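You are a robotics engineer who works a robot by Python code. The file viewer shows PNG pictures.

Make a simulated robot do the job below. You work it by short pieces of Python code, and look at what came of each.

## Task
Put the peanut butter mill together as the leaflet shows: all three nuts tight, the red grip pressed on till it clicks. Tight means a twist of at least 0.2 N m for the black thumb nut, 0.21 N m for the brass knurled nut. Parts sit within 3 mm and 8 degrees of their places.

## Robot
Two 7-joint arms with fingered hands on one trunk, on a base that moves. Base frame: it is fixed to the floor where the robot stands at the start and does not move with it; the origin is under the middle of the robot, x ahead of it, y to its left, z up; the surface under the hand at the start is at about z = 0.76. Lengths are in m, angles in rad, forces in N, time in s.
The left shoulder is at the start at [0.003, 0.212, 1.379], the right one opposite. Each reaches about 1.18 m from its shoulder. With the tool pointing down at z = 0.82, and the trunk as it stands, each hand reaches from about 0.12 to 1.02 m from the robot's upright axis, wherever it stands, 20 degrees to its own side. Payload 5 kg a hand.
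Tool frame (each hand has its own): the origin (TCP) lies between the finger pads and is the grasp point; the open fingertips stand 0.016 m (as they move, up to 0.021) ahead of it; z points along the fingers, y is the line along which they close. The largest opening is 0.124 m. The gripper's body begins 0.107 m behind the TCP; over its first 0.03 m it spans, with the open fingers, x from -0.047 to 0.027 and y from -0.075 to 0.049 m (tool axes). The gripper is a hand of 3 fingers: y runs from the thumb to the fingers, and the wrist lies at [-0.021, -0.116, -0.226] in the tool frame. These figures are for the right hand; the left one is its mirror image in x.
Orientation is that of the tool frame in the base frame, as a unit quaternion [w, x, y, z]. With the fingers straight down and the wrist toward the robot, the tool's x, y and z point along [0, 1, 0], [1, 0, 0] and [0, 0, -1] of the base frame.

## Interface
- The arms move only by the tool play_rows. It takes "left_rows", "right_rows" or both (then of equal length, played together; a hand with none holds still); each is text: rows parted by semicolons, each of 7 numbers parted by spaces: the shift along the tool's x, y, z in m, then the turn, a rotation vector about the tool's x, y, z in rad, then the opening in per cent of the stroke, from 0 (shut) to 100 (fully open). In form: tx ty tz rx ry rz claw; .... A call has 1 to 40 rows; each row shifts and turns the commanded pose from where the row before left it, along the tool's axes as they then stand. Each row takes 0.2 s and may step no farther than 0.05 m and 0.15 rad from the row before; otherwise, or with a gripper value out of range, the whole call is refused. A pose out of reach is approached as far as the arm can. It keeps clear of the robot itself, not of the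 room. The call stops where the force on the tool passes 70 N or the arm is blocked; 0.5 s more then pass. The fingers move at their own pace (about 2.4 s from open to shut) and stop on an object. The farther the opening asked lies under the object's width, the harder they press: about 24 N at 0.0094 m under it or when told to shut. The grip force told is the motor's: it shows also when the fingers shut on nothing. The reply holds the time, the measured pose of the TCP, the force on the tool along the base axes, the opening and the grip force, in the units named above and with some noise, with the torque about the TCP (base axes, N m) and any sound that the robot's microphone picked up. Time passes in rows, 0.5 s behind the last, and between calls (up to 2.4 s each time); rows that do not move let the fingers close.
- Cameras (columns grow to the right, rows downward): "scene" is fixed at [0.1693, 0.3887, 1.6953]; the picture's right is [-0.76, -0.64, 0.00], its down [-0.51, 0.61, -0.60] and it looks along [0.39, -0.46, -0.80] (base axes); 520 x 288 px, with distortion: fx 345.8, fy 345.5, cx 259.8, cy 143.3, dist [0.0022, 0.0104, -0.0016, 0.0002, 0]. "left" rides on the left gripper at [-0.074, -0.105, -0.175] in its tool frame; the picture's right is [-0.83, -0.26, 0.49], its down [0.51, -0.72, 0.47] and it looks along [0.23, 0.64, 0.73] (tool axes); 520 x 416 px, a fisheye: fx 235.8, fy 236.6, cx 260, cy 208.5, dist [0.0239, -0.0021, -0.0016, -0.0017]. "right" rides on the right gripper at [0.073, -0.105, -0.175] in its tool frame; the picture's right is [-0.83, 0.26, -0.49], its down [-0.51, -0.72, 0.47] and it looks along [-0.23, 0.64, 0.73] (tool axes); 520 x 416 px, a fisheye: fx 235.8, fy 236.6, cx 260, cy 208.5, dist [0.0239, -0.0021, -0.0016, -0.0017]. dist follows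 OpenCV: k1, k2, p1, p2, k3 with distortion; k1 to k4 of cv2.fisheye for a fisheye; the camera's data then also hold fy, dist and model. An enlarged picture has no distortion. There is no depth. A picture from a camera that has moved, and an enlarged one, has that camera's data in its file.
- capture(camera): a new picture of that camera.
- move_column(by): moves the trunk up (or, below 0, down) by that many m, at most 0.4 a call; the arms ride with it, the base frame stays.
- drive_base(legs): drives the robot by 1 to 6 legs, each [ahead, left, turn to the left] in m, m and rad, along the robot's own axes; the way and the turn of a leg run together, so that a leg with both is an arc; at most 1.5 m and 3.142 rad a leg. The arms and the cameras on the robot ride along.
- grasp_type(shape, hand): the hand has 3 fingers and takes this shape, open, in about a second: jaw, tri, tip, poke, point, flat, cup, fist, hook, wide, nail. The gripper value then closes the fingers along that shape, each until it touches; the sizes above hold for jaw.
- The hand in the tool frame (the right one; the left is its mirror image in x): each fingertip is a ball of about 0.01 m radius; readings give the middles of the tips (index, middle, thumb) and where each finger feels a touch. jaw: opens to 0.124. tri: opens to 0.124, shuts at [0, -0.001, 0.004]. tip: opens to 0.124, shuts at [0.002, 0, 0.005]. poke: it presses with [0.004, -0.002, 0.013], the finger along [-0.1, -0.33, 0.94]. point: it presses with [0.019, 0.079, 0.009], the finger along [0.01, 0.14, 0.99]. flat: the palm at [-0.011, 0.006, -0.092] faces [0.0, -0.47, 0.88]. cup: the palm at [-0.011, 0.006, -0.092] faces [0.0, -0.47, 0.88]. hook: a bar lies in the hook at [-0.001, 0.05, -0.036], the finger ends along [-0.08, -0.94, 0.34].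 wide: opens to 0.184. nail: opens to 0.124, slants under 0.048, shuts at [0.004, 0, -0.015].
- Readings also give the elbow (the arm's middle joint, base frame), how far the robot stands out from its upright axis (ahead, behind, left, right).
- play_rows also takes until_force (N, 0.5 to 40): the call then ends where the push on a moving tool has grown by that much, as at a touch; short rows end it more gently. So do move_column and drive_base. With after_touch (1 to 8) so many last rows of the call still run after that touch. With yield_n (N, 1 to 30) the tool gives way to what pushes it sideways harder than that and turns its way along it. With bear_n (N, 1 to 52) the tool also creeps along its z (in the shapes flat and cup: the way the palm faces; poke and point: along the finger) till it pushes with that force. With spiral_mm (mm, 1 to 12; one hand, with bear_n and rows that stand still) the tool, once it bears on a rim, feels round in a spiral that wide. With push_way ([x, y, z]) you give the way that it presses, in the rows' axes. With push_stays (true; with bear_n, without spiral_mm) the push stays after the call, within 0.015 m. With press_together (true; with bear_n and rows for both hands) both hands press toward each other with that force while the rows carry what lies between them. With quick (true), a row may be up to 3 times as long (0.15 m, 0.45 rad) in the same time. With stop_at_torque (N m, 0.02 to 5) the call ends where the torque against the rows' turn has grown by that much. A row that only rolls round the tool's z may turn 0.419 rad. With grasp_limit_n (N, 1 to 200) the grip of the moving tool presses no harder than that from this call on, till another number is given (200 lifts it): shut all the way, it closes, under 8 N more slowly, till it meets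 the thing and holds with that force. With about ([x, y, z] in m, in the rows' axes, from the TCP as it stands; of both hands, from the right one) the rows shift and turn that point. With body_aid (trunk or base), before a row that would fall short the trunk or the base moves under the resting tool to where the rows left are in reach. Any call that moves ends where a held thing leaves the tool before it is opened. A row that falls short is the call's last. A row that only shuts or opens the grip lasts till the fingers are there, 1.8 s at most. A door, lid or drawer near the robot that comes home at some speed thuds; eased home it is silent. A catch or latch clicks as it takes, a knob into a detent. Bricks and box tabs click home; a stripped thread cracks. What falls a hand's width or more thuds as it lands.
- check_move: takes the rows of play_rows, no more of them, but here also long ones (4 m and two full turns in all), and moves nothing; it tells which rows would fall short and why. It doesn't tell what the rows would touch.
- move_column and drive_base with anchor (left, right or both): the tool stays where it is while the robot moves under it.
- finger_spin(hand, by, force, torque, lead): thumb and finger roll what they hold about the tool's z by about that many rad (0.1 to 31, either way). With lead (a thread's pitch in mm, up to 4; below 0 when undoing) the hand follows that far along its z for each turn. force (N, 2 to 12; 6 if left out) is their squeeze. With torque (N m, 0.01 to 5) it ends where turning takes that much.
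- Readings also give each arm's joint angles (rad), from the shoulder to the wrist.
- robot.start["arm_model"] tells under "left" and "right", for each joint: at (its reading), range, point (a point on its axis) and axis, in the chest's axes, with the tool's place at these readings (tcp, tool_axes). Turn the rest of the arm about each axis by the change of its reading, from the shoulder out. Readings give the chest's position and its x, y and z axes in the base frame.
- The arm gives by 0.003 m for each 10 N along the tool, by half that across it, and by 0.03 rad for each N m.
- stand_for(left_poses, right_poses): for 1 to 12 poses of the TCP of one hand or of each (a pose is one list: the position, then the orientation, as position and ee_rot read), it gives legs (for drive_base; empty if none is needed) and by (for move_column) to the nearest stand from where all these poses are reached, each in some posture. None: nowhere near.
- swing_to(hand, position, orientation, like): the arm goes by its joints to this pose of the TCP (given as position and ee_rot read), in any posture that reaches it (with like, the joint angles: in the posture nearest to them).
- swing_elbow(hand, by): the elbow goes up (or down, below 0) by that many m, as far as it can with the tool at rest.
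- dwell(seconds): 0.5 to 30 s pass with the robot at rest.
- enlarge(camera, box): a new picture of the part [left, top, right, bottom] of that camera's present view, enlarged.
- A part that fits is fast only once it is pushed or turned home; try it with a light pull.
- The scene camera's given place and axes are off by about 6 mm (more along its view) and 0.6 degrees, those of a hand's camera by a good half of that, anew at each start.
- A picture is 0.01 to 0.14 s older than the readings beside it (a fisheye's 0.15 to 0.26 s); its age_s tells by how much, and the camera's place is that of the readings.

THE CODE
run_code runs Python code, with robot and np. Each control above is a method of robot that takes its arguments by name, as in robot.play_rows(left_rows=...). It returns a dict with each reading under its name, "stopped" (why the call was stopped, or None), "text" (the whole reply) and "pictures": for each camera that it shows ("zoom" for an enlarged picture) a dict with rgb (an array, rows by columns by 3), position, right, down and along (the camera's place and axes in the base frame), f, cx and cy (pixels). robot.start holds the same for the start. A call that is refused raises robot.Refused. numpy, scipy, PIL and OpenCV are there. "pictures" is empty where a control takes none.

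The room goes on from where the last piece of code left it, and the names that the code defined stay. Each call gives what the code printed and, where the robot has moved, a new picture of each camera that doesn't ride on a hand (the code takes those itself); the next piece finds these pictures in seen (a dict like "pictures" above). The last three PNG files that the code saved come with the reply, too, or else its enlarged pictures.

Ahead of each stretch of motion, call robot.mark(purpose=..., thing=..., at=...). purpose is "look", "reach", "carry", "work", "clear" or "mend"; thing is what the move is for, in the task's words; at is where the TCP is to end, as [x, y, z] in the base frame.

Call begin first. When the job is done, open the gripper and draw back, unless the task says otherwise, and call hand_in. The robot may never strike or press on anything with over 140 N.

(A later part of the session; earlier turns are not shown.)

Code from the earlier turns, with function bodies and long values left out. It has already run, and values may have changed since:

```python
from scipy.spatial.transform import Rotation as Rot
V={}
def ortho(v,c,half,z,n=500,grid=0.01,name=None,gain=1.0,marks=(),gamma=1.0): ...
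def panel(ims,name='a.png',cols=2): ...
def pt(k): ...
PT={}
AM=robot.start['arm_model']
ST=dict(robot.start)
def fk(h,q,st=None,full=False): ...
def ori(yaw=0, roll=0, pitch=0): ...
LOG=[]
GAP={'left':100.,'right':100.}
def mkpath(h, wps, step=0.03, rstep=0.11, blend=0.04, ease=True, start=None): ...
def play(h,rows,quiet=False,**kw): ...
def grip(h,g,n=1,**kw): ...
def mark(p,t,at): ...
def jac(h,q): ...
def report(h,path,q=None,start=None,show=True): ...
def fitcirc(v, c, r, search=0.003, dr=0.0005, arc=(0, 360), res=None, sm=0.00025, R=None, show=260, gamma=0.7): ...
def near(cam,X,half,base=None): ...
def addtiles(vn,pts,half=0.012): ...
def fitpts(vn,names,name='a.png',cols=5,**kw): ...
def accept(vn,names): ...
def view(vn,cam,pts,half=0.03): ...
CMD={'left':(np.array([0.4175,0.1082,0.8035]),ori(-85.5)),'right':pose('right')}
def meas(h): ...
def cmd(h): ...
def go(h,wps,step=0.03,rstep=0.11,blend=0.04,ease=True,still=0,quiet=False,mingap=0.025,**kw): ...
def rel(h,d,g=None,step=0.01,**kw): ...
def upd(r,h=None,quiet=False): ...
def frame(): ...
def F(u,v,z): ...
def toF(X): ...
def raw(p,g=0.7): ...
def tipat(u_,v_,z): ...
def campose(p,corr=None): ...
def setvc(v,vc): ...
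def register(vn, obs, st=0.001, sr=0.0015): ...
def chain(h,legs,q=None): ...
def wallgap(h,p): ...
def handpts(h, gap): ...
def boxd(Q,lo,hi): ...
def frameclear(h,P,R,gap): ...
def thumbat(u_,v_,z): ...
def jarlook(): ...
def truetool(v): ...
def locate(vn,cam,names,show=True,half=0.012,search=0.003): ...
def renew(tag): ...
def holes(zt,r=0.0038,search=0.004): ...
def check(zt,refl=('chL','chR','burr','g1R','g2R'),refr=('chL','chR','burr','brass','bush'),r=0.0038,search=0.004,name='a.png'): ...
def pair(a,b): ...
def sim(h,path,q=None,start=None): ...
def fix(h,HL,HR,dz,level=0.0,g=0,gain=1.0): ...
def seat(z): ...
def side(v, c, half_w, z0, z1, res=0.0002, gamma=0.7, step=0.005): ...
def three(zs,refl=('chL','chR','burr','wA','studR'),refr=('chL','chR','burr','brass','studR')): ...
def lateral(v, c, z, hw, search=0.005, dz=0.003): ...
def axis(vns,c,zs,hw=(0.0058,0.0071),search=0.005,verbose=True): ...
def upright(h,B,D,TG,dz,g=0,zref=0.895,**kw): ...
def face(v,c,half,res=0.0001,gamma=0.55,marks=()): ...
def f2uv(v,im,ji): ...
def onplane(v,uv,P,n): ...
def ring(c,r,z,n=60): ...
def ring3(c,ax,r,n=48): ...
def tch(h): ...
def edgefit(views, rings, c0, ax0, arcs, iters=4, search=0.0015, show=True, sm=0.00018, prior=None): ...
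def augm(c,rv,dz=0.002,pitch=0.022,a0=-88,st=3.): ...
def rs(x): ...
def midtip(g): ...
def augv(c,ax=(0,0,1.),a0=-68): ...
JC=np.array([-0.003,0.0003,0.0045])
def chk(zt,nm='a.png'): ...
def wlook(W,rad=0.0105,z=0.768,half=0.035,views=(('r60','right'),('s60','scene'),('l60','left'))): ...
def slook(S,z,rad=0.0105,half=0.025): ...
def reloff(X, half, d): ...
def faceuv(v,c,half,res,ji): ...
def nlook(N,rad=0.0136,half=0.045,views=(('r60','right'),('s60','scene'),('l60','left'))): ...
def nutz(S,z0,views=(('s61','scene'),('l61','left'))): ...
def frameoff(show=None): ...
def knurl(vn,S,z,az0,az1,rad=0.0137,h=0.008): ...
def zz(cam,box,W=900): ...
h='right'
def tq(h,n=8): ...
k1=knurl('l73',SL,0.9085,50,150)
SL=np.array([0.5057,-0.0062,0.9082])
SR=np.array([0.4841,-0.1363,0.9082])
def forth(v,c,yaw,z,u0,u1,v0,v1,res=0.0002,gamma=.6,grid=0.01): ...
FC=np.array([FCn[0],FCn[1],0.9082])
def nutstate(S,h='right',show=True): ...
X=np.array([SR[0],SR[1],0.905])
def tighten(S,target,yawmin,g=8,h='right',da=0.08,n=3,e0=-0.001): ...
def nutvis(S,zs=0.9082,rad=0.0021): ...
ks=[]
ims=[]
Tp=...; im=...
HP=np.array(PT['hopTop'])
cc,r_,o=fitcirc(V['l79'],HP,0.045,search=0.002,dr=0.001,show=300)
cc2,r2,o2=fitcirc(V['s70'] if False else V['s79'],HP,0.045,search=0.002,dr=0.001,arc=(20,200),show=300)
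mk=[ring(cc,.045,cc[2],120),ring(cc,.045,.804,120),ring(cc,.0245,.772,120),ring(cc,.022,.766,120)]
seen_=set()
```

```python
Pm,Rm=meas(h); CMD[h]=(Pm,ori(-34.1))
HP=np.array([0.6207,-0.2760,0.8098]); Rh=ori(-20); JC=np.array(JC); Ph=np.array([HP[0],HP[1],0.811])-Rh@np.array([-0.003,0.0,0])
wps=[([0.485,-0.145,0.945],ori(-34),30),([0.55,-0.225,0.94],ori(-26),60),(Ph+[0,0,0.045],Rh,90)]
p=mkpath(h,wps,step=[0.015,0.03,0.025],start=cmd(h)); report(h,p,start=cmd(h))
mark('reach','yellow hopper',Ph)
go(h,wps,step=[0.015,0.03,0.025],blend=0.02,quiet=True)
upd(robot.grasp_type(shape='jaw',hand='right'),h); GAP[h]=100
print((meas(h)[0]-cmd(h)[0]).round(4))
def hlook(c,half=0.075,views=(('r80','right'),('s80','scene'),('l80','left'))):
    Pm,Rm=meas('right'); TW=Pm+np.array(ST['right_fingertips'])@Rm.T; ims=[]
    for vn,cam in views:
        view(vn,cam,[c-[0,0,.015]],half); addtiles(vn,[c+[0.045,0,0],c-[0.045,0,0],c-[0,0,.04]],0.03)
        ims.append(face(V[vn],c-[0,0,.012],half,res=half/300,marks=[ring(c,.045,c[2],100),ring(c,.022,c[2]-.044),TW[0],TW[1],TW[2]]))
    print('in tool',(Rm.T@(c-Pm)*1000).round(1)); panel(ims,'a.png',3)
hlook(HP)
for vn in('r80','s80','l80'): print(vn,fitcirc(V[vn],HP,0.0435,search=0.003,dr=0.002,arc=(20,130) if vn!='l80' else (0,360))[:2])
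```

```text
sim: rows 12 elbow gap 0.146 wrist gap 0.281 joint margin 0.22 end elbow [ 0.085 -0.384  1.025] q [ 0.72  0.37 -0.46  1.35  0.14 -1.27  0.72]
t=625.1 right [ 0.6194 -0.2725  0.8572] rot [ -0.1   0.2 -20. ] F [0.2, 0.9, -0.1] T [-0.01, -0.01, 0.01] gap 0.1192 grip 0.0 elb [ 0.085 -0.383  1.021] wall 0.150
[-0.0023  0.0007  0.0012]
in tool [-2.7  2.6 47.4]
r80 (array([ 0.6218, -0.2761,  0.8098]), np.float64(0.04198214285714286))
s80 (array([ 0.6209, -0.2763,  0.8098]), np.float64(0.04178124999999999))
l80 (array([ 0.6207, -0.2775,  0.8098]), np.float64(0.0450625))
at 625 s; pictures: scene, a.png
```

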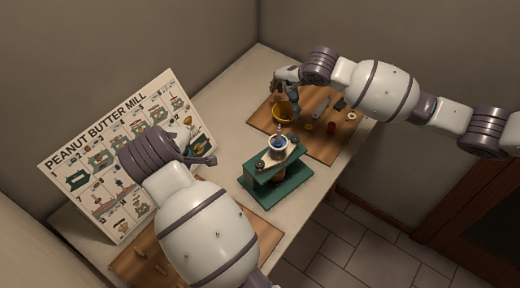

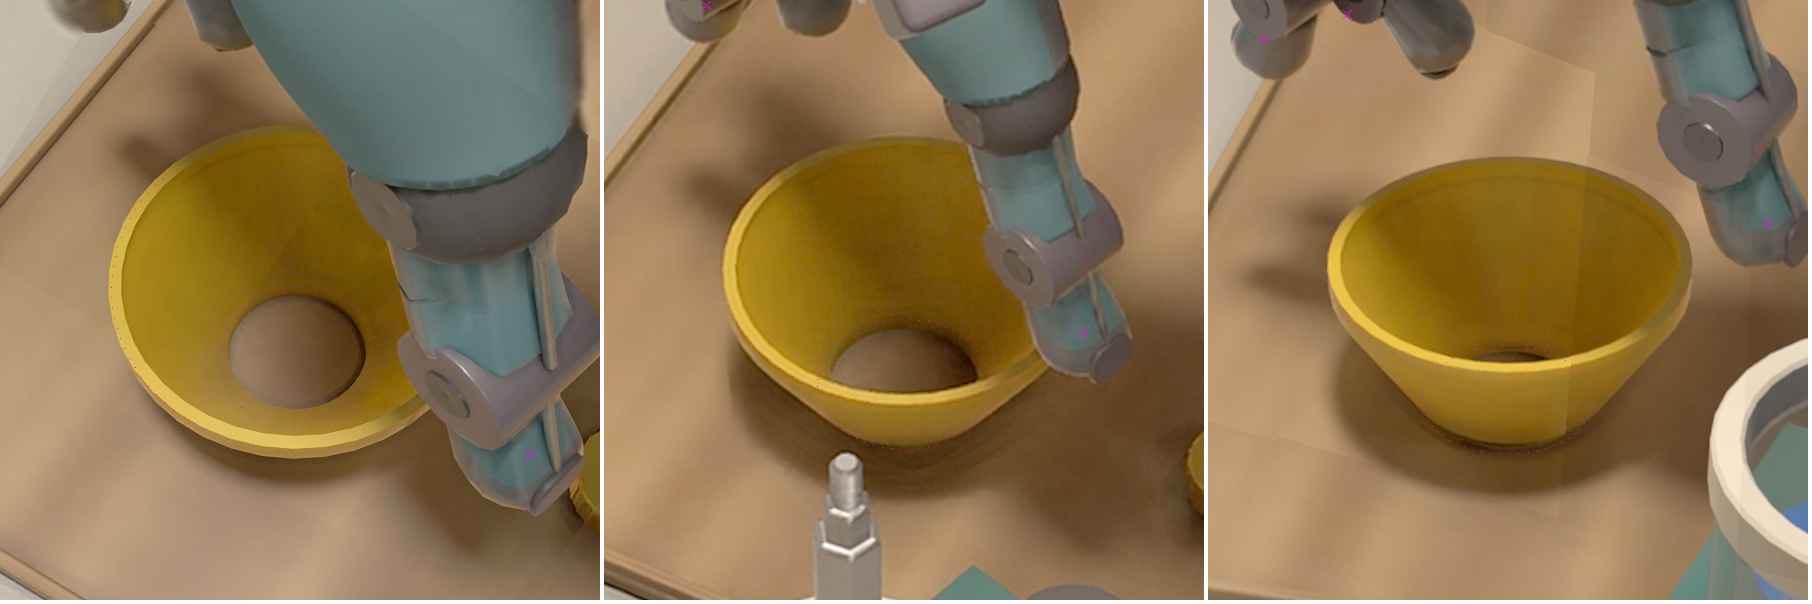

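```python
HP=np.array([0.6209,-0.2765,0.8098]); Ph=np.array([HP[0],HP[1],0.8113])-Rh@np.array([-0.003,0.0,0])
go(h,[(Ph+[0.0015,-0.0005,0],Rh,84)],step=0.012,still=3,until_force=4)
print(ST['right_fingertips']); hlook(HP)
```

```text
t=627.7 right [ 0.6235 -0.2759  0.812 ] rot [ -0.1   0.1 -20. ] F [-0.2, 0.7, 0.5] T [0.02, 0.02, 0.0] gap 0.1046 grip 0.0 elb [ 0.084 -0.371  1.014] wall 0.162
   stopped: None {'right_mean force': [-0.03, -0.18, -0.16]}
   meas-cmd mm [ 0.1 -1.7  0.7] deg [-0.07  0.09  0.05]
[[0.0079, 0.0625, 0.0055], [-0.0155, 0.0623, 0.0051], [0.0, -0.0629, 0.0041]]
in tool [-1.4 -2.2  2.2]
at 628 s; pictures: scene, a.png
```

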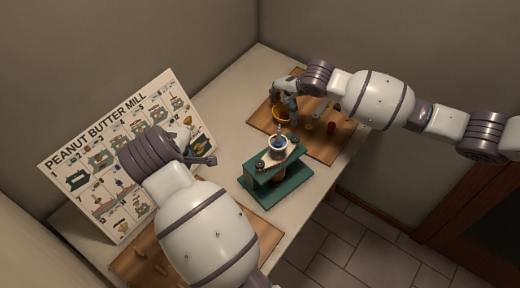

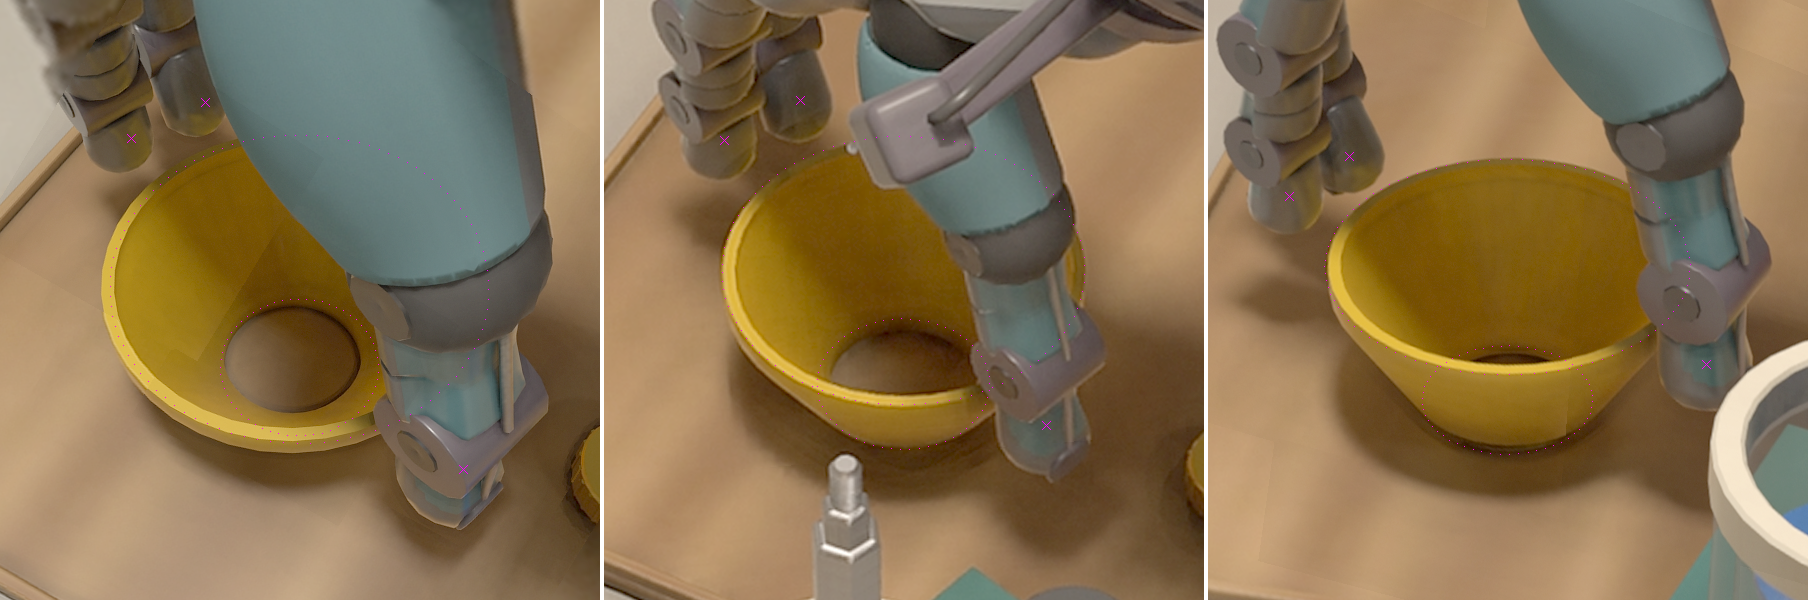

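```python
P,R=cmd(h); go(h,[(P+R@np.array([0.001,-0.002,0.0005]),R,77)],step=0.003,quiet=True)
grip(h,58,2,grasp_limit_n=6); tch(h); Pg=meas(h)[0].copy()
hlook(HP)
```

```text
t=629.8 right [ 0.6226 -0.2737  0.8104] rot [ -0.1   0.1 -20. ] F [-0.2, 0.4, 0.4] T [0.01, 0.01, 0.05] gap 0.0816 grip 5.7 elb [ 0.079 -0.372  1.014] wall 0.161
   stopped: None {'right_mean force': [-0.08, -0.05, -0.24], 'right_touch': [[0.006, 0.0419, 0.0053], [-0.0154, 0.0428, 0.0054], [-0.0013, -0.0444, 0.0035]]}
tips [[0.0084, 0.0501, 0.0044], [-0.0162, 0.0496, 0.0048], [0.0, -0.0522, 0.0037]] rel [[-2.4, -8.2, 0.9], [0.8, -6.8, 0.6], [-1.3, 7.8, -0.2]]
in tool [-3.2 -0.6  0.6]
at 630 s; pictures: scene, a.png
```

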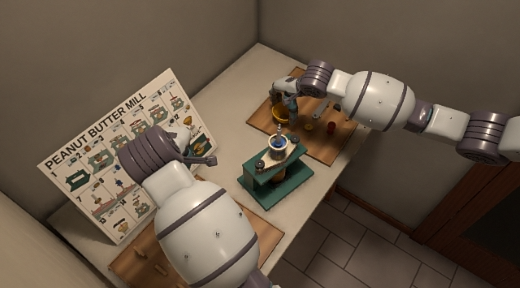

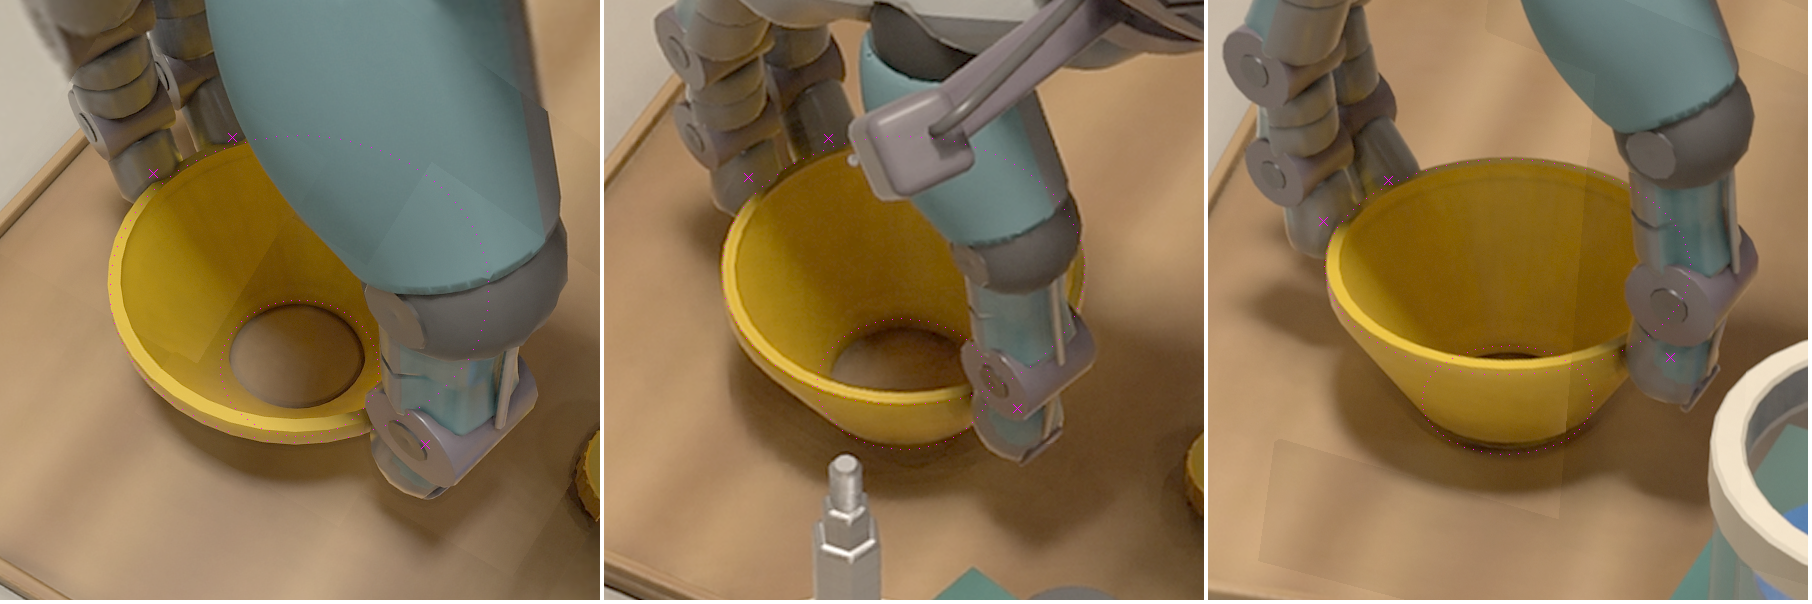

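```python
mark('carry','yellow hopper',[FC[0],FC[1],0.99])
rel(h,[0,0,0.05],step=0.012,still=2); tch(h)
H1=HP+(meas(h)[0]-Pg); hlook(H1)
arcs={('s80',0):[(30,150)],('l80',0):[(20,140),(250,350)],('r80',0):[(30,170)]}
c,ax,e,ims=edgefit(['r80','s80','l80'],[(0,0.042)],H1,[0,0,1],arcs,search=0.0015); print(c.round(4),np.degrees(ax[:2]).round(1),e,'in tool',(meas(h)[1].T@(c-meas(h)[0])*1000).round(1)); panel(ims,'b.png',3)
# chamber ring and shaft tip
Cr=np.array([FC[0],FC[1],0.9495]); Tp=np.array([FC[0],FC[1],1.0225]); ims=[]
view('s81','scene',[Cr],0.04); addtiles('s81',[Tp],0.012); view('l81','left',[Cr],0.04); addtiles('l81',[Tp],0.012)
for vn in('s81','l81'):
    cc,r_,o=fitcirc(V[vn],Cr,0.027,search=0.002,dr=0.0005,show=400); ims.append(o); print(vn,'ring',cc.round(4),round(r_,4))
    cc,r_,o=fitcirc(V[vn],Tp,0.0021,search=0.003,dr=0.0003,show=400); ims.append(o); print(vn,'tip',cc.round(4),round(r_,4))
panel(ims,'c.png',4)
```

```text
t=631.5 right [ 0.622  -0.2744  0.8621] rot [  0.1   0.1 -20. ] F [1.5, 0.7, -0.9] T [-0.01, 0.03, 0.0] gap 0.0816 grip 6.2 elb [ 0.088 -0.384  1.025] wall 0.150
   stopped: None {'right_mean force': [-0.25, -0.11, -0.38], 'right_touch': [[0.0053, 0.0424, 0.0041], [-0.0146, 0.0423, 0.0052], [-0.0008, -0.0433, 0.0036]]}
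   meas-cmd mm [ 0.1 -1.8  1.3] deg [ 0.09  0.07 -0.04]
tips [[0.0084, 0.0501, 0.0044], [-0.0162, 0.0496, 0.0048], [0.0, -0.0522, 0.0037]] rel [[-3.1, -7.7, -0.3], [1.6, -7.3, 0.4], [-0.8, 8.9, -0.1]]
in tool [-3.2 -0.6  0.6]
[ 0.6195 -0.2753  0.8637] [-0.4 -0.4] 0.07148637549229857 in tool [-1.7 -2.  -1.6]
s81 ring [ 0.4952 -0.0705  0.9495] 0.027
s81 tip [ 0.4947 -0.0706  1.0225] 0.0021
l81 ring [ 0.4952 -0.0707  0.9495] 0.0271
l81 tip [ 0.4946 -0.0696  1.0225] 0.002
at 632 s; pictures: scene, a.png, b.png, c.png
```

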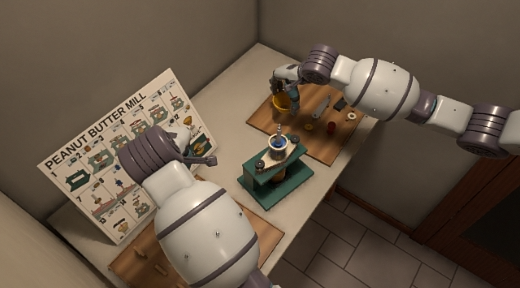

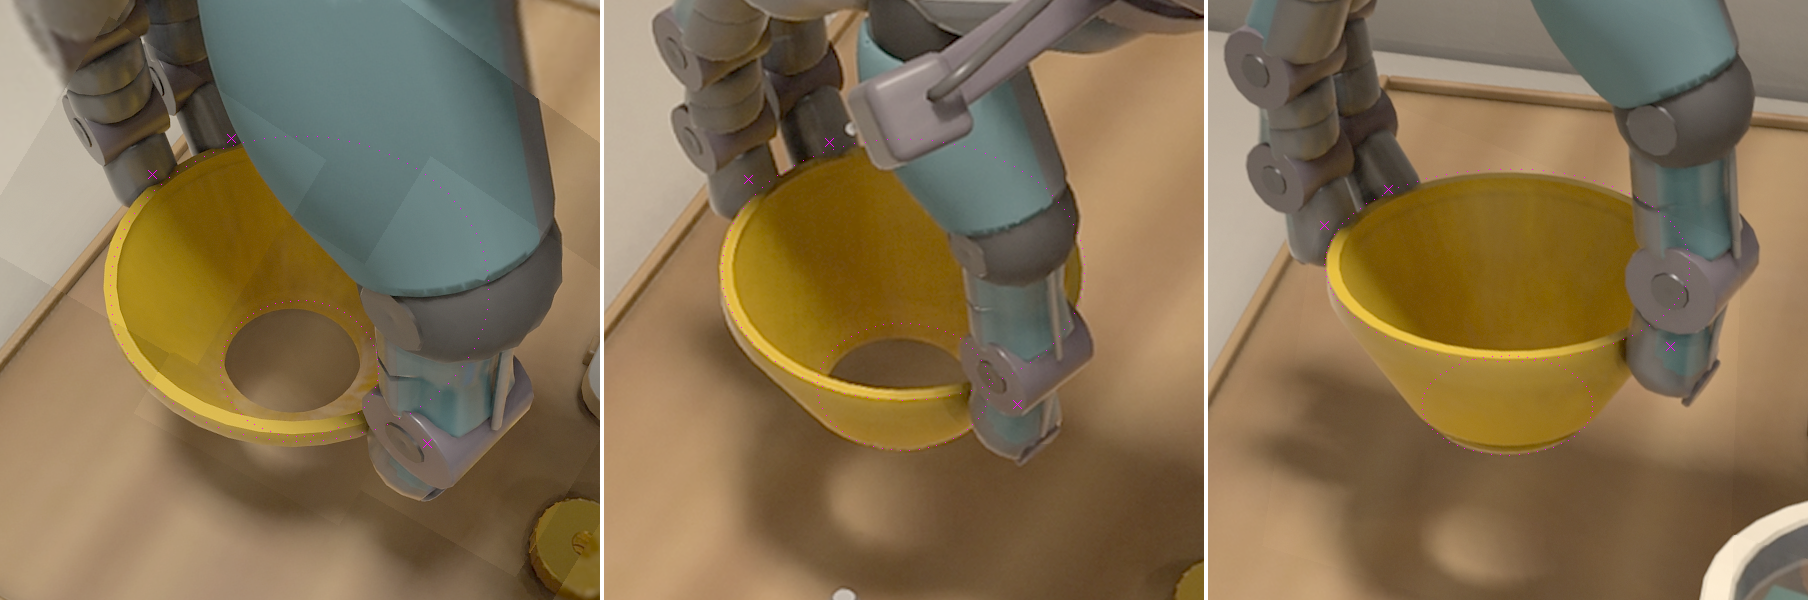

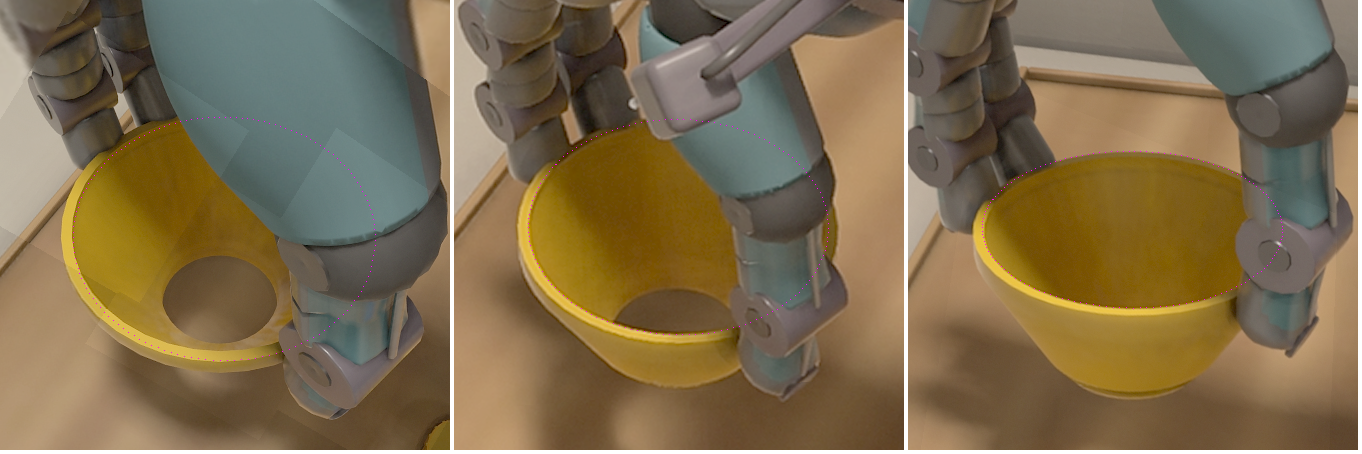

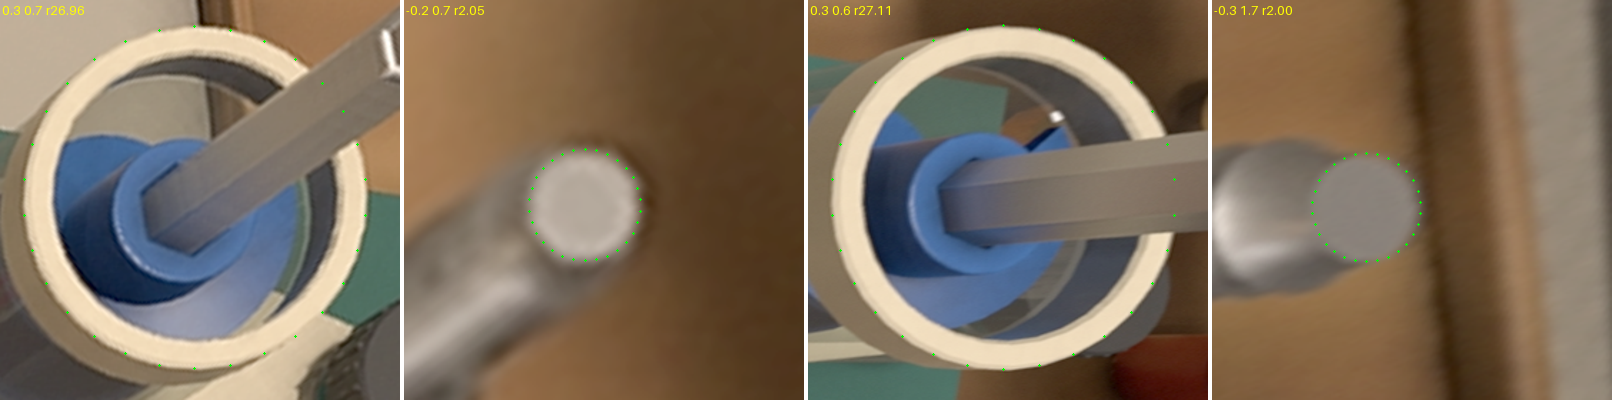

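```python
CR=np.array([0.4952,-0.0706,0.9495]); HO=np.array([-0.0025,-0.001,0]); Rp=ori(-12)
Pp=np.array([CR[0],CR[1],1.002])-Rp@HO
wps=[([0.60,-0.245,0.98],Rh,58),([0.545,-0.155,1.088],ori(-16),58),(Pp+[0,0,0.088],Rp,58),(Pp+[0,0,0.045],Rp,58),(Pp,Rp,58)]
stp=[0.03,0.03,0.022,0.012,0.012]
p=mkpath(h,wps,step=stp,blend=[0.04,0.03,0.012,0.0],start=cmd(h)); report(h,p,start=cmd(h))
go(h,wps,step=stp,blend=[0.04,0.03,0.012,0.0],still=3); tch(h)
def hfit(z=None,show=True):
    Pm,Rm=meas(h); H1=Pm+Rm@(HO+[0,0,0.0003]); ims=[]
    for vn,cam in(('r80','right'),('s80','scene'),('l80','left')):
        view(vn,cam,[H1-[0,0,.02]],0.07); addtiles(vn,[H1+[0.04,0,0],H1+[0,0.04,0],H1-[0.04,0,0],CR+[0,0.01,0]],0.03)
    arcs={('s80',0):[(30,150)],('l80',0):[(30,140),(250,340)],('r80',0):[(30,170)]}
    c,ax,e,ims=edgefit(['r80','s80','l80'],[(0,0.042)],H1,[0,0,1],arcs,search=0.002,show=False)
    b=c-ax*0.044
    print('rim',c.round(4),'tilt',np.degrees(ax[:2]).round(1),'err',round(e,3),'bottom-ring mm',((b-CR)*1000).round(1))
    panel([face(V[k],CR+[0,0,.022],0.06,res=0.0002,marks=[ring3(c,ax,.042,100),ring3(b,ax,.0215,80),ring(CR,.0225,CR[2]),ring(CR,.027,CR[2])]) for k in('r80','s80','l80')],'a.png',3)
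    return c,ax
c,ax=hfit()
```

```text
sim: rows 23 elbow gap 0.147 wrist gap 0.283 joint margin 0.13 end elbow [ 0.094 -0.328  1.013] q [ 0.73  0.26 -0.61  1.84  0.1  -1.74  0.8 ]
t=636.8 right [ 0.4954 -0.0691  1.0033] rot [  0.1   0.1 -12.3] F [1.1, -0.1, -0.3] T [-0.01, 0.0, -0.01] gap 0.0813 grip 6.1 elb [ 0.093 -0.323  1.011] wall 0.211
   stopped: None {'right_mean force': [0.07, 0.1, -0.66], 'right_touch': [[0.0057, 0.0426, 0.005], [-0.0148, 0.042, 0.0043], [-0.0005, -0.0441, 0.0042]]}
   meas-cmd mm [-1.3 -0.7  1.3] deg [ 0.09  0.07 -0.34]
tips [[0.0092, 0.0506, 0.0056], [-0.0162, 0.0496, 0.0048], [0.0, -0.0522, 0.0037]] rel [[-3.5, -8.0, -0.6], [1.4, -7.6, -0.5], [-0.5, 8.1, 0.5]]
rim [ 0.4957 -0.0719  1.0023] tilt [ 0.1 -1.5] err 0.076 bottom-ring mm [ 0.5 -0.1  8.8]
at 637 s; pictures: scene, a.png
```

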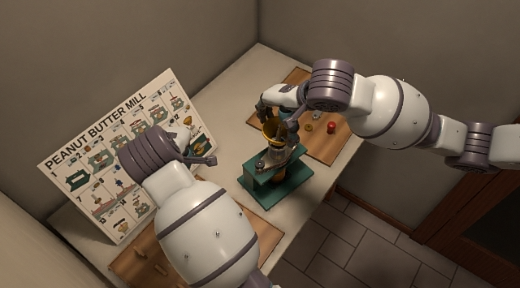

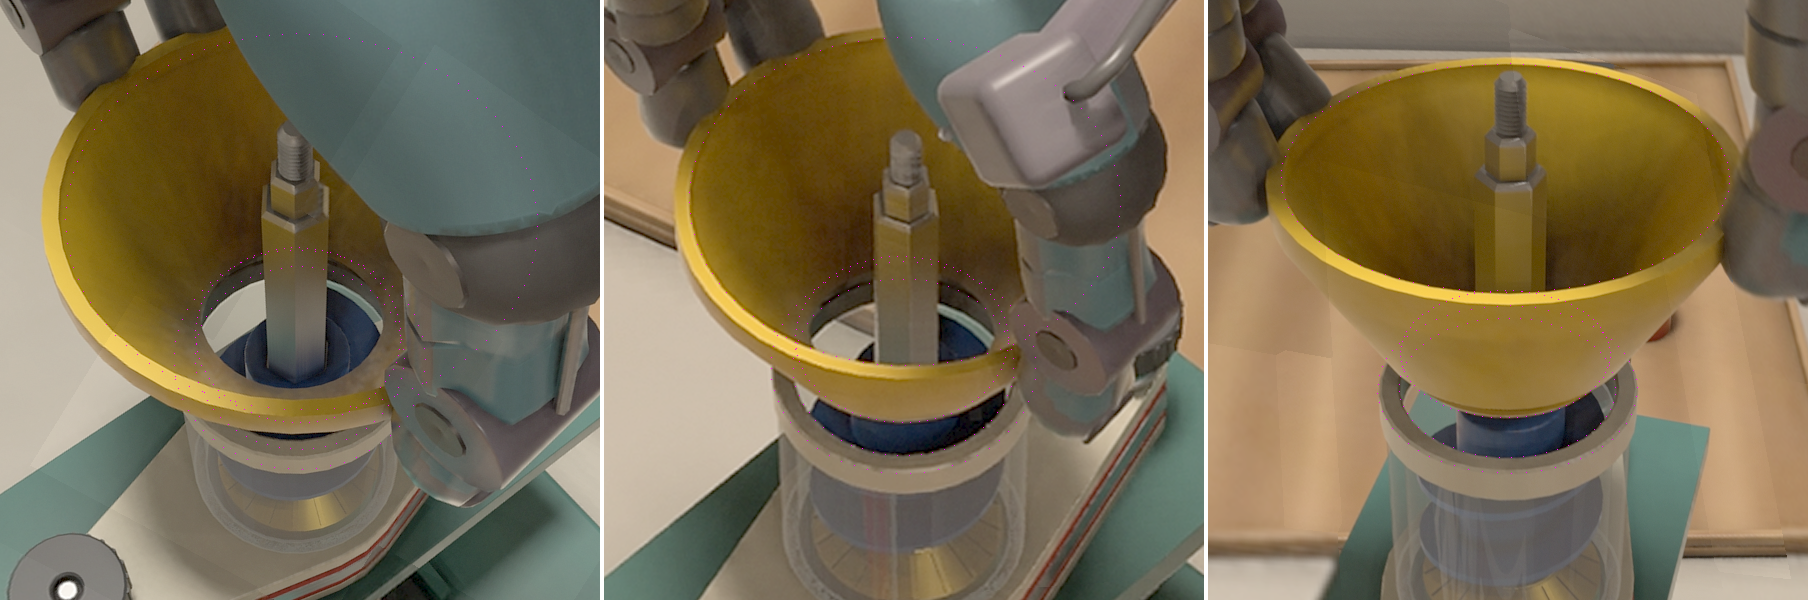

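```python
rel(h,[-0.0003,0.0003,-0.018],step=0.0015,ease=False,until_force=2.5); tch(h)
c,ax=hfit()
```

```text
t=640.0 right [ 0.4971 -0.0691  0.9877] rot [  0.1  -0.1 -12.3] F [0.2, 0.8, 1.6] T [-0.02, -0.05, -0.01] gap 0.0801 grip 5.7 elb [ 0.087 -0.327  1.005] wall 0.206
   stopped: stopped in row 13 (right hand): the force on the tool changed by as much as was asked; the commanded pose now lies on the row's line, as far along as the tool got {'right_touch': [[0.0056, 0.0423, 0.0041], [-0.014, 0.0427, 0.004], [-0.0012, -0.0436, 0.0028]]}
   meas-cmd mm [ 0.6 -1.  -0. ] deg [ 0.07 -0.09 -0.34]
tips [[0.0078, 0.0489, 0.0052], [-0.0151, 0.0489, 0.0033], [-0.0006, -0.0528, 0.0031]] rel [[-2.2, -6.6, -1.1], [1.1, -6.2, 0.7], [-0.6, 9.2, -0.3]]
rim [ 0.4957 -0.072   0.9881] tilt [0.1 0.1] err 0.046 bottom-ring mm [ 0.4 -1.4 -5.4]
at 640 s; pictures: scene, a.png
```

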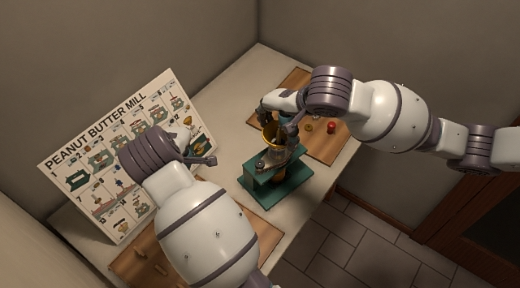

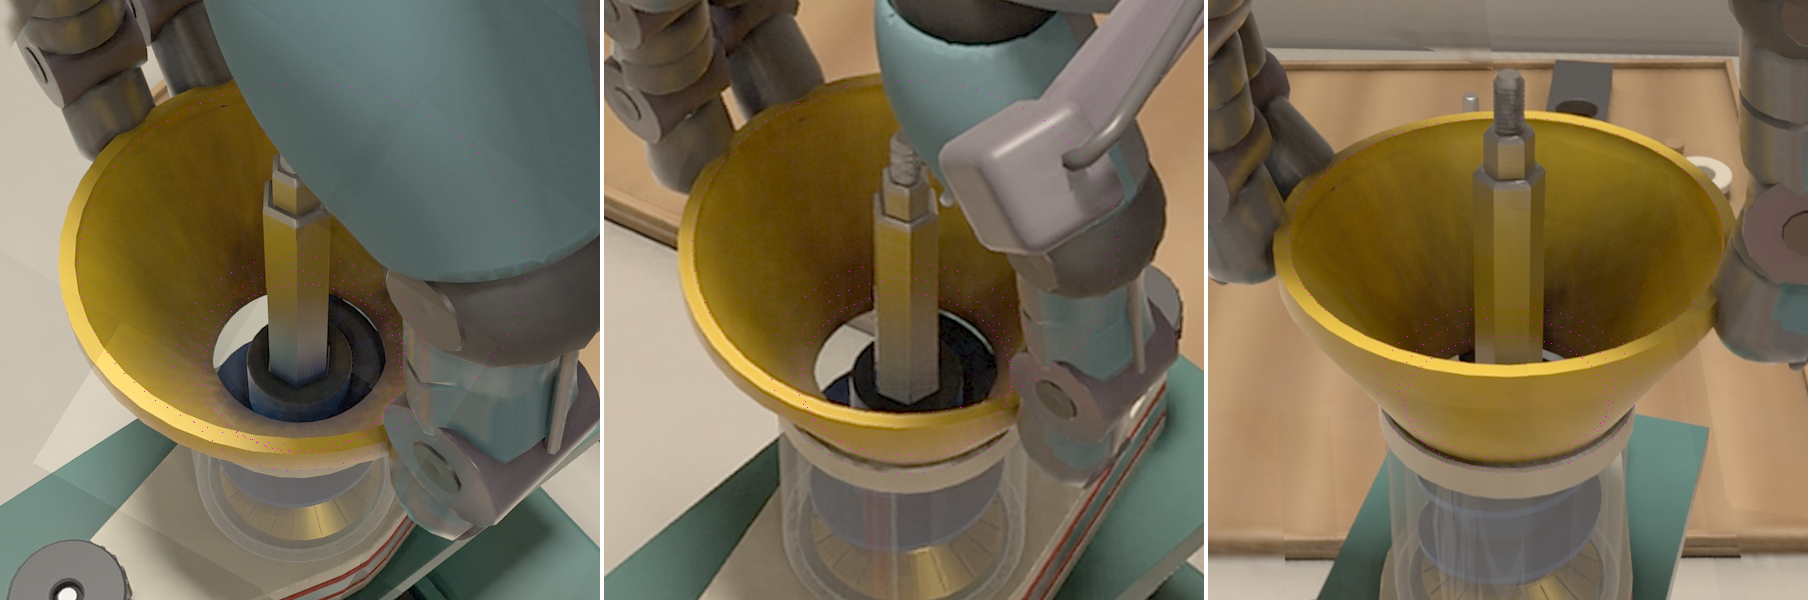

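```python
mark('clear','yellow hopper',[0.497,-0.07,1.05])
grip(h,84,1,quiet=True)
BR=np.array(PT['bridge']); BU=np.array(PT['bush'])
view('s82','scene',[BR,BU],0.07); addtiles('s82',[BR+[0,0.04,0],BR,BR-[0,0.04,0],BU],0.025)
panel([ortho(V['s82'],BR+[-0.01,0.01,0],(0.075,0.09),BR[2],n=900,gamma=.5),face(V['s82'],BR+[0,0.035,-.008],0.035,res=0.0001,gamma=.4)],'a.png',2)
print([k for k in V if k.startswith('r')])
for k in V:
    if k.startswith('r') and isinstance(V[k],dict):
        try:
            C=campose(V[k])[0]; d=np.linalg.norm(C-BR)
            if d<0.3: print(k,C.round(3),round(d,3),len(V[k].get('tiles',[])))
        except Exception as e: pass
for yw in (0,-8):
    Rb=ori(yw); Pb=np.array([BR[0],BR[1],0.83])
    p=mkpath(h,[([0.497,-0.07,1.06],Rp,84),([0.50,-0.25,1.02],ori(yw),60),(Pb+[0,0.02,0.05],Rb,40),(Pb-[0,0,.047],Rb,36)],start=cmd(h)); report(h,p,start=cmd(h))
```

```text
['right0', 'right2', 'r9', 'r13', 'r14', 'r15', 'r16', 'r17', 'r18', 'r19', 'rj', 'rp', 'rp1', 'r34', 'r40', 'r41', 'r42', 'r43', 'r44', 'r45', 'r46', 'r47', 'r48', 'r49', 'r50', 'r51', 'r52', 'r53', 'r54', 'r55', 'r56', 'r57', 'r58', 'r59', 'r60', 'r61', 'r62', 'r63', 'r64', 'r73', 'r74', 'r75', 'r76', 'r77', 'r78', 'rv', 'r80']
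r45 [ 0.327 -0.307  0.943] 0.295 1
r47 [ 0.33  -0.321  0.963] 0.296 1
r49 [ 0.331 -0.323  0.937] 0.279 1
r50 [ 0.331 -0.323  0.945] 0.284 1
r51 [ 0.331 -0.325  0.961] 0.293 2
r57 [ 0.581 -0.321  1.016] 0.293 3
r60 [ 0.534 -0.399  0.987] 0.223 2
  sim: rows 22 elbow gap -0.000 wrist gap 0.041 joint margin 0.19 end elbow [-0.056 -0.514  1.023] q [ 0.41  0.66 -0.22  1.42  0.64 -0.96  0.1 ]
  sim: rows 22 elbow gap 0.007 wrist gap 0.057 joint margin 0.19 end elbow [-0.058 -0.508  1.017] q [ 0.4   0.65 -0.22  1.45  0.51 -0.99  0.29]
at 642 s; pictures: scene, a.png
```

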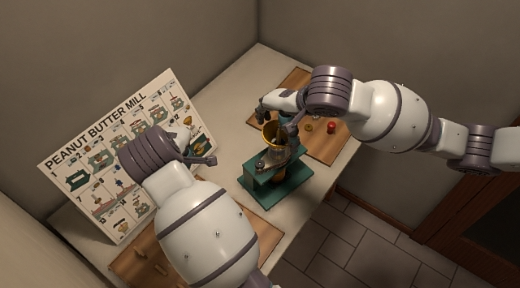

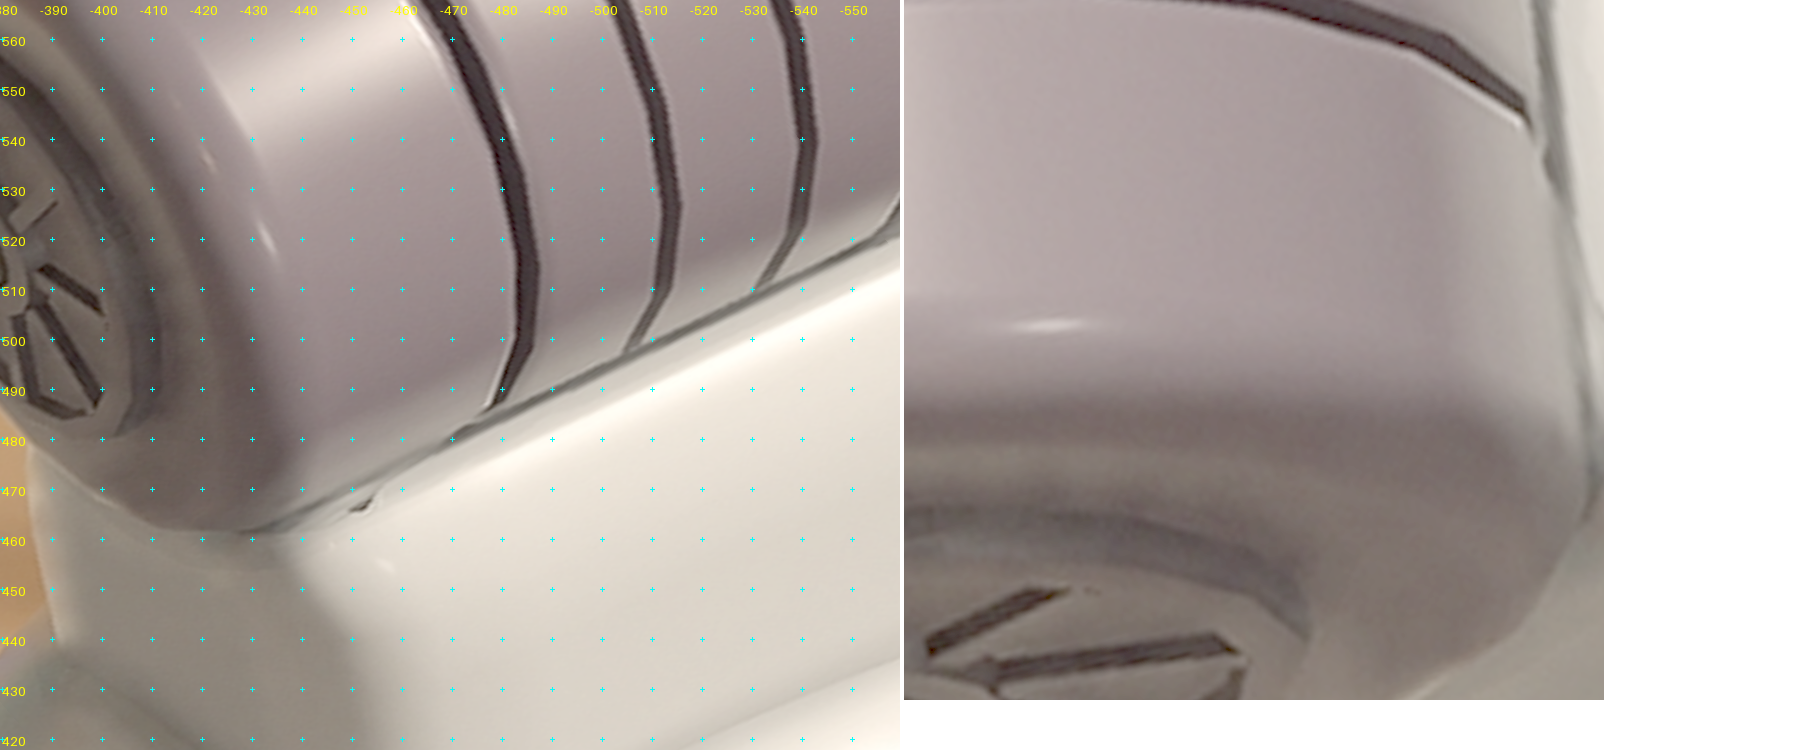

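```python
print(np.array(AM['right']['range']).round(2)); print(ST['right_joint angles'])
```

```text
[[-1.15  2.97]
 [-0.4   2.57]
 [-2.57  2.57]
 [ 0.03  2.51]
 [-2.86  2.86]
 [-2.01  2.01]
 [-3.    3.  ]]
[0.71, 0.258, -0.609, 1.826, 0.084, -1.712, 0.806]
at 642 s; pictures: none, as the robot has not moved
```

```python
def swingsim(h,q,by):
    q=np.array(q,float); P,R,pts,_=fk(h,q,full=True); z0=pts[3,2]
    for i in range(400):
        J=jac(h,q); nz=np.linalg.svd(J)[2][-1]; z=fk(h,q,full=True)[2][3,2]
        dz=fk(h,q+nz*1e-3,full=True)[2][3,2]-z
        if (z-z0-by)*np.sign(by)>=0 or abs(dz)<2e-6: break
        q2=q+nz*0.01*np.sign(dz*by)
        p,r=fk(h,q2); q2=q2+np.linalg.pinv(jac(h,q2))@np.r_[P-p,Rot.from_matrix(R@r.T).as_rotvec()]
        if q2[1]<0.2: break
        q=q2
    return q,fk(h,q,full=True)[2][3]
Rb=ori(0); Pb=np.array([BR[0],BR[1]+0.003,0.7825])
for ym,zz_ in((-0.36,0.93),(-0.42,0.88)):
    W=np.array([0.50,ym,zz_])
    p=mkpath(h,[([0.497,-0.07,1.06],Rp,84),([0.50,-0.2,1.04],ori(-6),60),(W,Rb,40)],start=cmd(h)); g,q=report(h,p,start=cmd(h))
    for by in(-0.03,-0.05):
        q2,el=swingsim(h,q,by); print('  swing',by,el.round(3),q2.round(2))
        p2=mkpath(h,[(Pb+[0,0,0.04],Rb,36),(Pb,Rb,36)],start=(W,Rb)); g,q3=report(h,p2,q=q2,start=(W,Rb))
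        p3=mkpath(h,[(Pb+[0,0.01,0.08],Rb,36),([0.495,-0.2,1.05],ori(-6),36),([0.495,-0.07,1.05],ori(-9.4),36),([0.495,-0.07,1.0],ori(-9.4),36)],start=(Pb,Rb)); g,q4=report(h,p3,q=q3,start=(Pb,Rb))
```

```text
sim: rows 15 elbow gap 0.022 wrist gap 0.161 joint margin 0.19 end elbow [-0.023 -0.506  1.031] q [ 0.5   0.65 -0.27  1.76  0.53 -1.31  0.34]
  swing -0.03 [-0.023 -0.462  1.   ] [ 0.47  0.53 -0.15  1.76  0.46 -1.37  0.23]
  sim: rows 9 elbow gap 0.043 wrist gap 0.044 joint margin 0.66 end elbow [-0.056 -0.479  0.997] q [ 0.39  0.57 -0.09  1.42  0.57 -1.02  0.  ]
  sim: rows 21 elbow gap 0.039 wrist gap 0.045 joint margin 0.21 end elbow [ 0.082 -0.314  0.999] q [ 0.69  0.23 -0.55  1.84  0.07 -1.72  0.71]
  swing -0.05 [-0.021 -0.426  0.981] [ 0.46  0.44 -0.06  1.76  0.4  -1.41  0.14]
  sim: rows 9 elbow gap 0.074 wrist gap 0.044 joint margin 0.62 end elbow [-0.053 -0.449  0.98 ] q [ 0.39  0.49  0.01  1.42  0.52 -1.06 -0.08]
  sim: rows 21 elbow gap 0.071 wrist gap 0.045 joint margin 0.21 end elbow [ 0.082 -0.314  0.999] q [ 0.69  0.23 -0.55  1.84  0.07 -1.72  0.71]
  sim: rows 17 elbow gap 0.006 wrist gap 0.101 joint margin 0.19 end elbow [-0.046 -0.522  1.034] q [ 0.44  0.69 -0.24  1.65  0.59 -1.17  0.26]
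  swing -0.03 [-0.046 -0.482  1.003] [ 0.42  0.57 -0.11  1.65  0.52 -1.23  0.14]
  sim: rows 6 elbow gap 0.041 wrist gap 0.044 joint margin 0.79 end elbow [-0.056 -0.48   0.998] q [ 0.39  0.57 -0.1   1.42  0.58 -1.02  0.  ]
  sim: rows 21 elbow gap 0.037 wrist gap 0.045 joint margin 0.21 end elbow [ 0.082 -0.314  0.999] q [ 0.69  0.23 -0.55  1.84  0.07 -1.72  0.71]
  swing -0.05 [-0.042 -0.448  0.984] [ 0.41  0.49 -0.02  1.65  0.47 -1.28  0.06]
  sim: rows 6 elbow gap 0.072 wrist gap 0.044 joint margin 0.75 end elbow [-0.053 -0.451  0.981] q [ 0.39  0.49  0.    1.42  0.53 -1.06 -0.08]
  sim: rows 21 elbow gap 0.069 wrist gap 0.045 joint margin 0.21 end elbow [ 0.082 -0.314  0.999] q [ 0.69  0.23 -0.55  1.84  0.07 -1.72  0.71]
at 642 s; pictures: none, as the robot has not moved
```

```python
CMD[h]=(cmd(h)[0],ori(-12.3))
mark('reach','black bridge',Pb)
W=np.array([0.50,-0.33,0.93])
wps=[([0.497,-0.07,1.055],Rp,84),([0.50,-0.19,1.045],ori(-6),60),(W,Rb,42)]
go(h,wps,step=[0.02,0.035,0.035],blend=[0.02,0.04],mingap=0.02)
upd(robot.swing_elbow(hand='right',by=-0.05),h)
print((meas(h)[0]-cmd(h)[0]).round(4))
view('r83','right',[BR,BU],0.07); addtiles('r83',[BR+[0,0.04,0],BR,BR-[0,0.04,0],BU,PT['crHex'],PT['crPin'],PT['brass'],[0.467,-0.327,0.79]],0.025)
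view('s83','scene',[BR,BU],0.07); addtiles('s83',[BR+[0,0.04,0],BR,BR-[0,0.04,0],BU],0.025)
panel([ortho(V['r83'],BR+[-0.01,0.01,0],(0.075,0.09),BR[2],n=900,gamma=.5),ortho(V['s83'],BR+[-0.01,0.01,0],(0.075,0.09),BR[2],n=900,gamma=.5)],'a.png',2)
panel([face(V['r83'],BR+[0,0.0,-.008],0.06,res=0.00015,gamma=.45),face(V['r83'],BU-[0,0,.005],0.03,res=0.000075,gamma=.7)],'b.png',2)
view('s84','scene',[CR+[0,0,.03]],0.06); view('l84','left',[CR+[0,0,.03]],0.06)
addtiles('s84',[CR+[0.03,0,.04],CR+[-0.03,0,.04],CR+[0,0,.065]],0.025); addtiles('l84',[CR+[0.03,0,.04],CR+[-0.03,0,.04],CR+[0,0,.065]],0.025)
c,ax,e,ims=edgefit(['s84','l84'],[(0,0.042)],[0.4955,-0.0715,0.988],[0,0,1],{('s84',0):[(0,270),(320,360)],('l84',0):[(0,250),(290,360)]},search=0.002); print('hopper',c.round(4),np.degrees(ax[:2]).round(1),e); panel(ims,'c.png',2)
```

```text
t=644.8 right [ 0.5011 -0.3301  0.9295] rot [0.1 0.2 0.3] F [-0.2, 0.6, -0.3] T [-0.01, -0.02, -0.01] gap 0.0529 grip 0.1 elb [-0.015 -0.493  1.026] wall 0.034
   meas-cmd mm [ 1.1 -0.1 -0.5] deg [0.08 0.24 0.32]
t=646.1 right [ 0.5008 -0.3304  0.9296] rot [0.1 0.2 0.2] F [-0.7, 0.8, -0.8] T [-0.01, -0.01, -0.02] gap 0.0519 grip 0.0 elb [-0.014 -0.406  0.975] wall 0.121
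[ 0.0008 -0.0004 -0.0004]
hopper [ 0.495  -0.0708  0.9897] [-0.3 -0.4] 0.07421030333226213
at 646 s; pictures: scene, a.png, b.png, c.png
```

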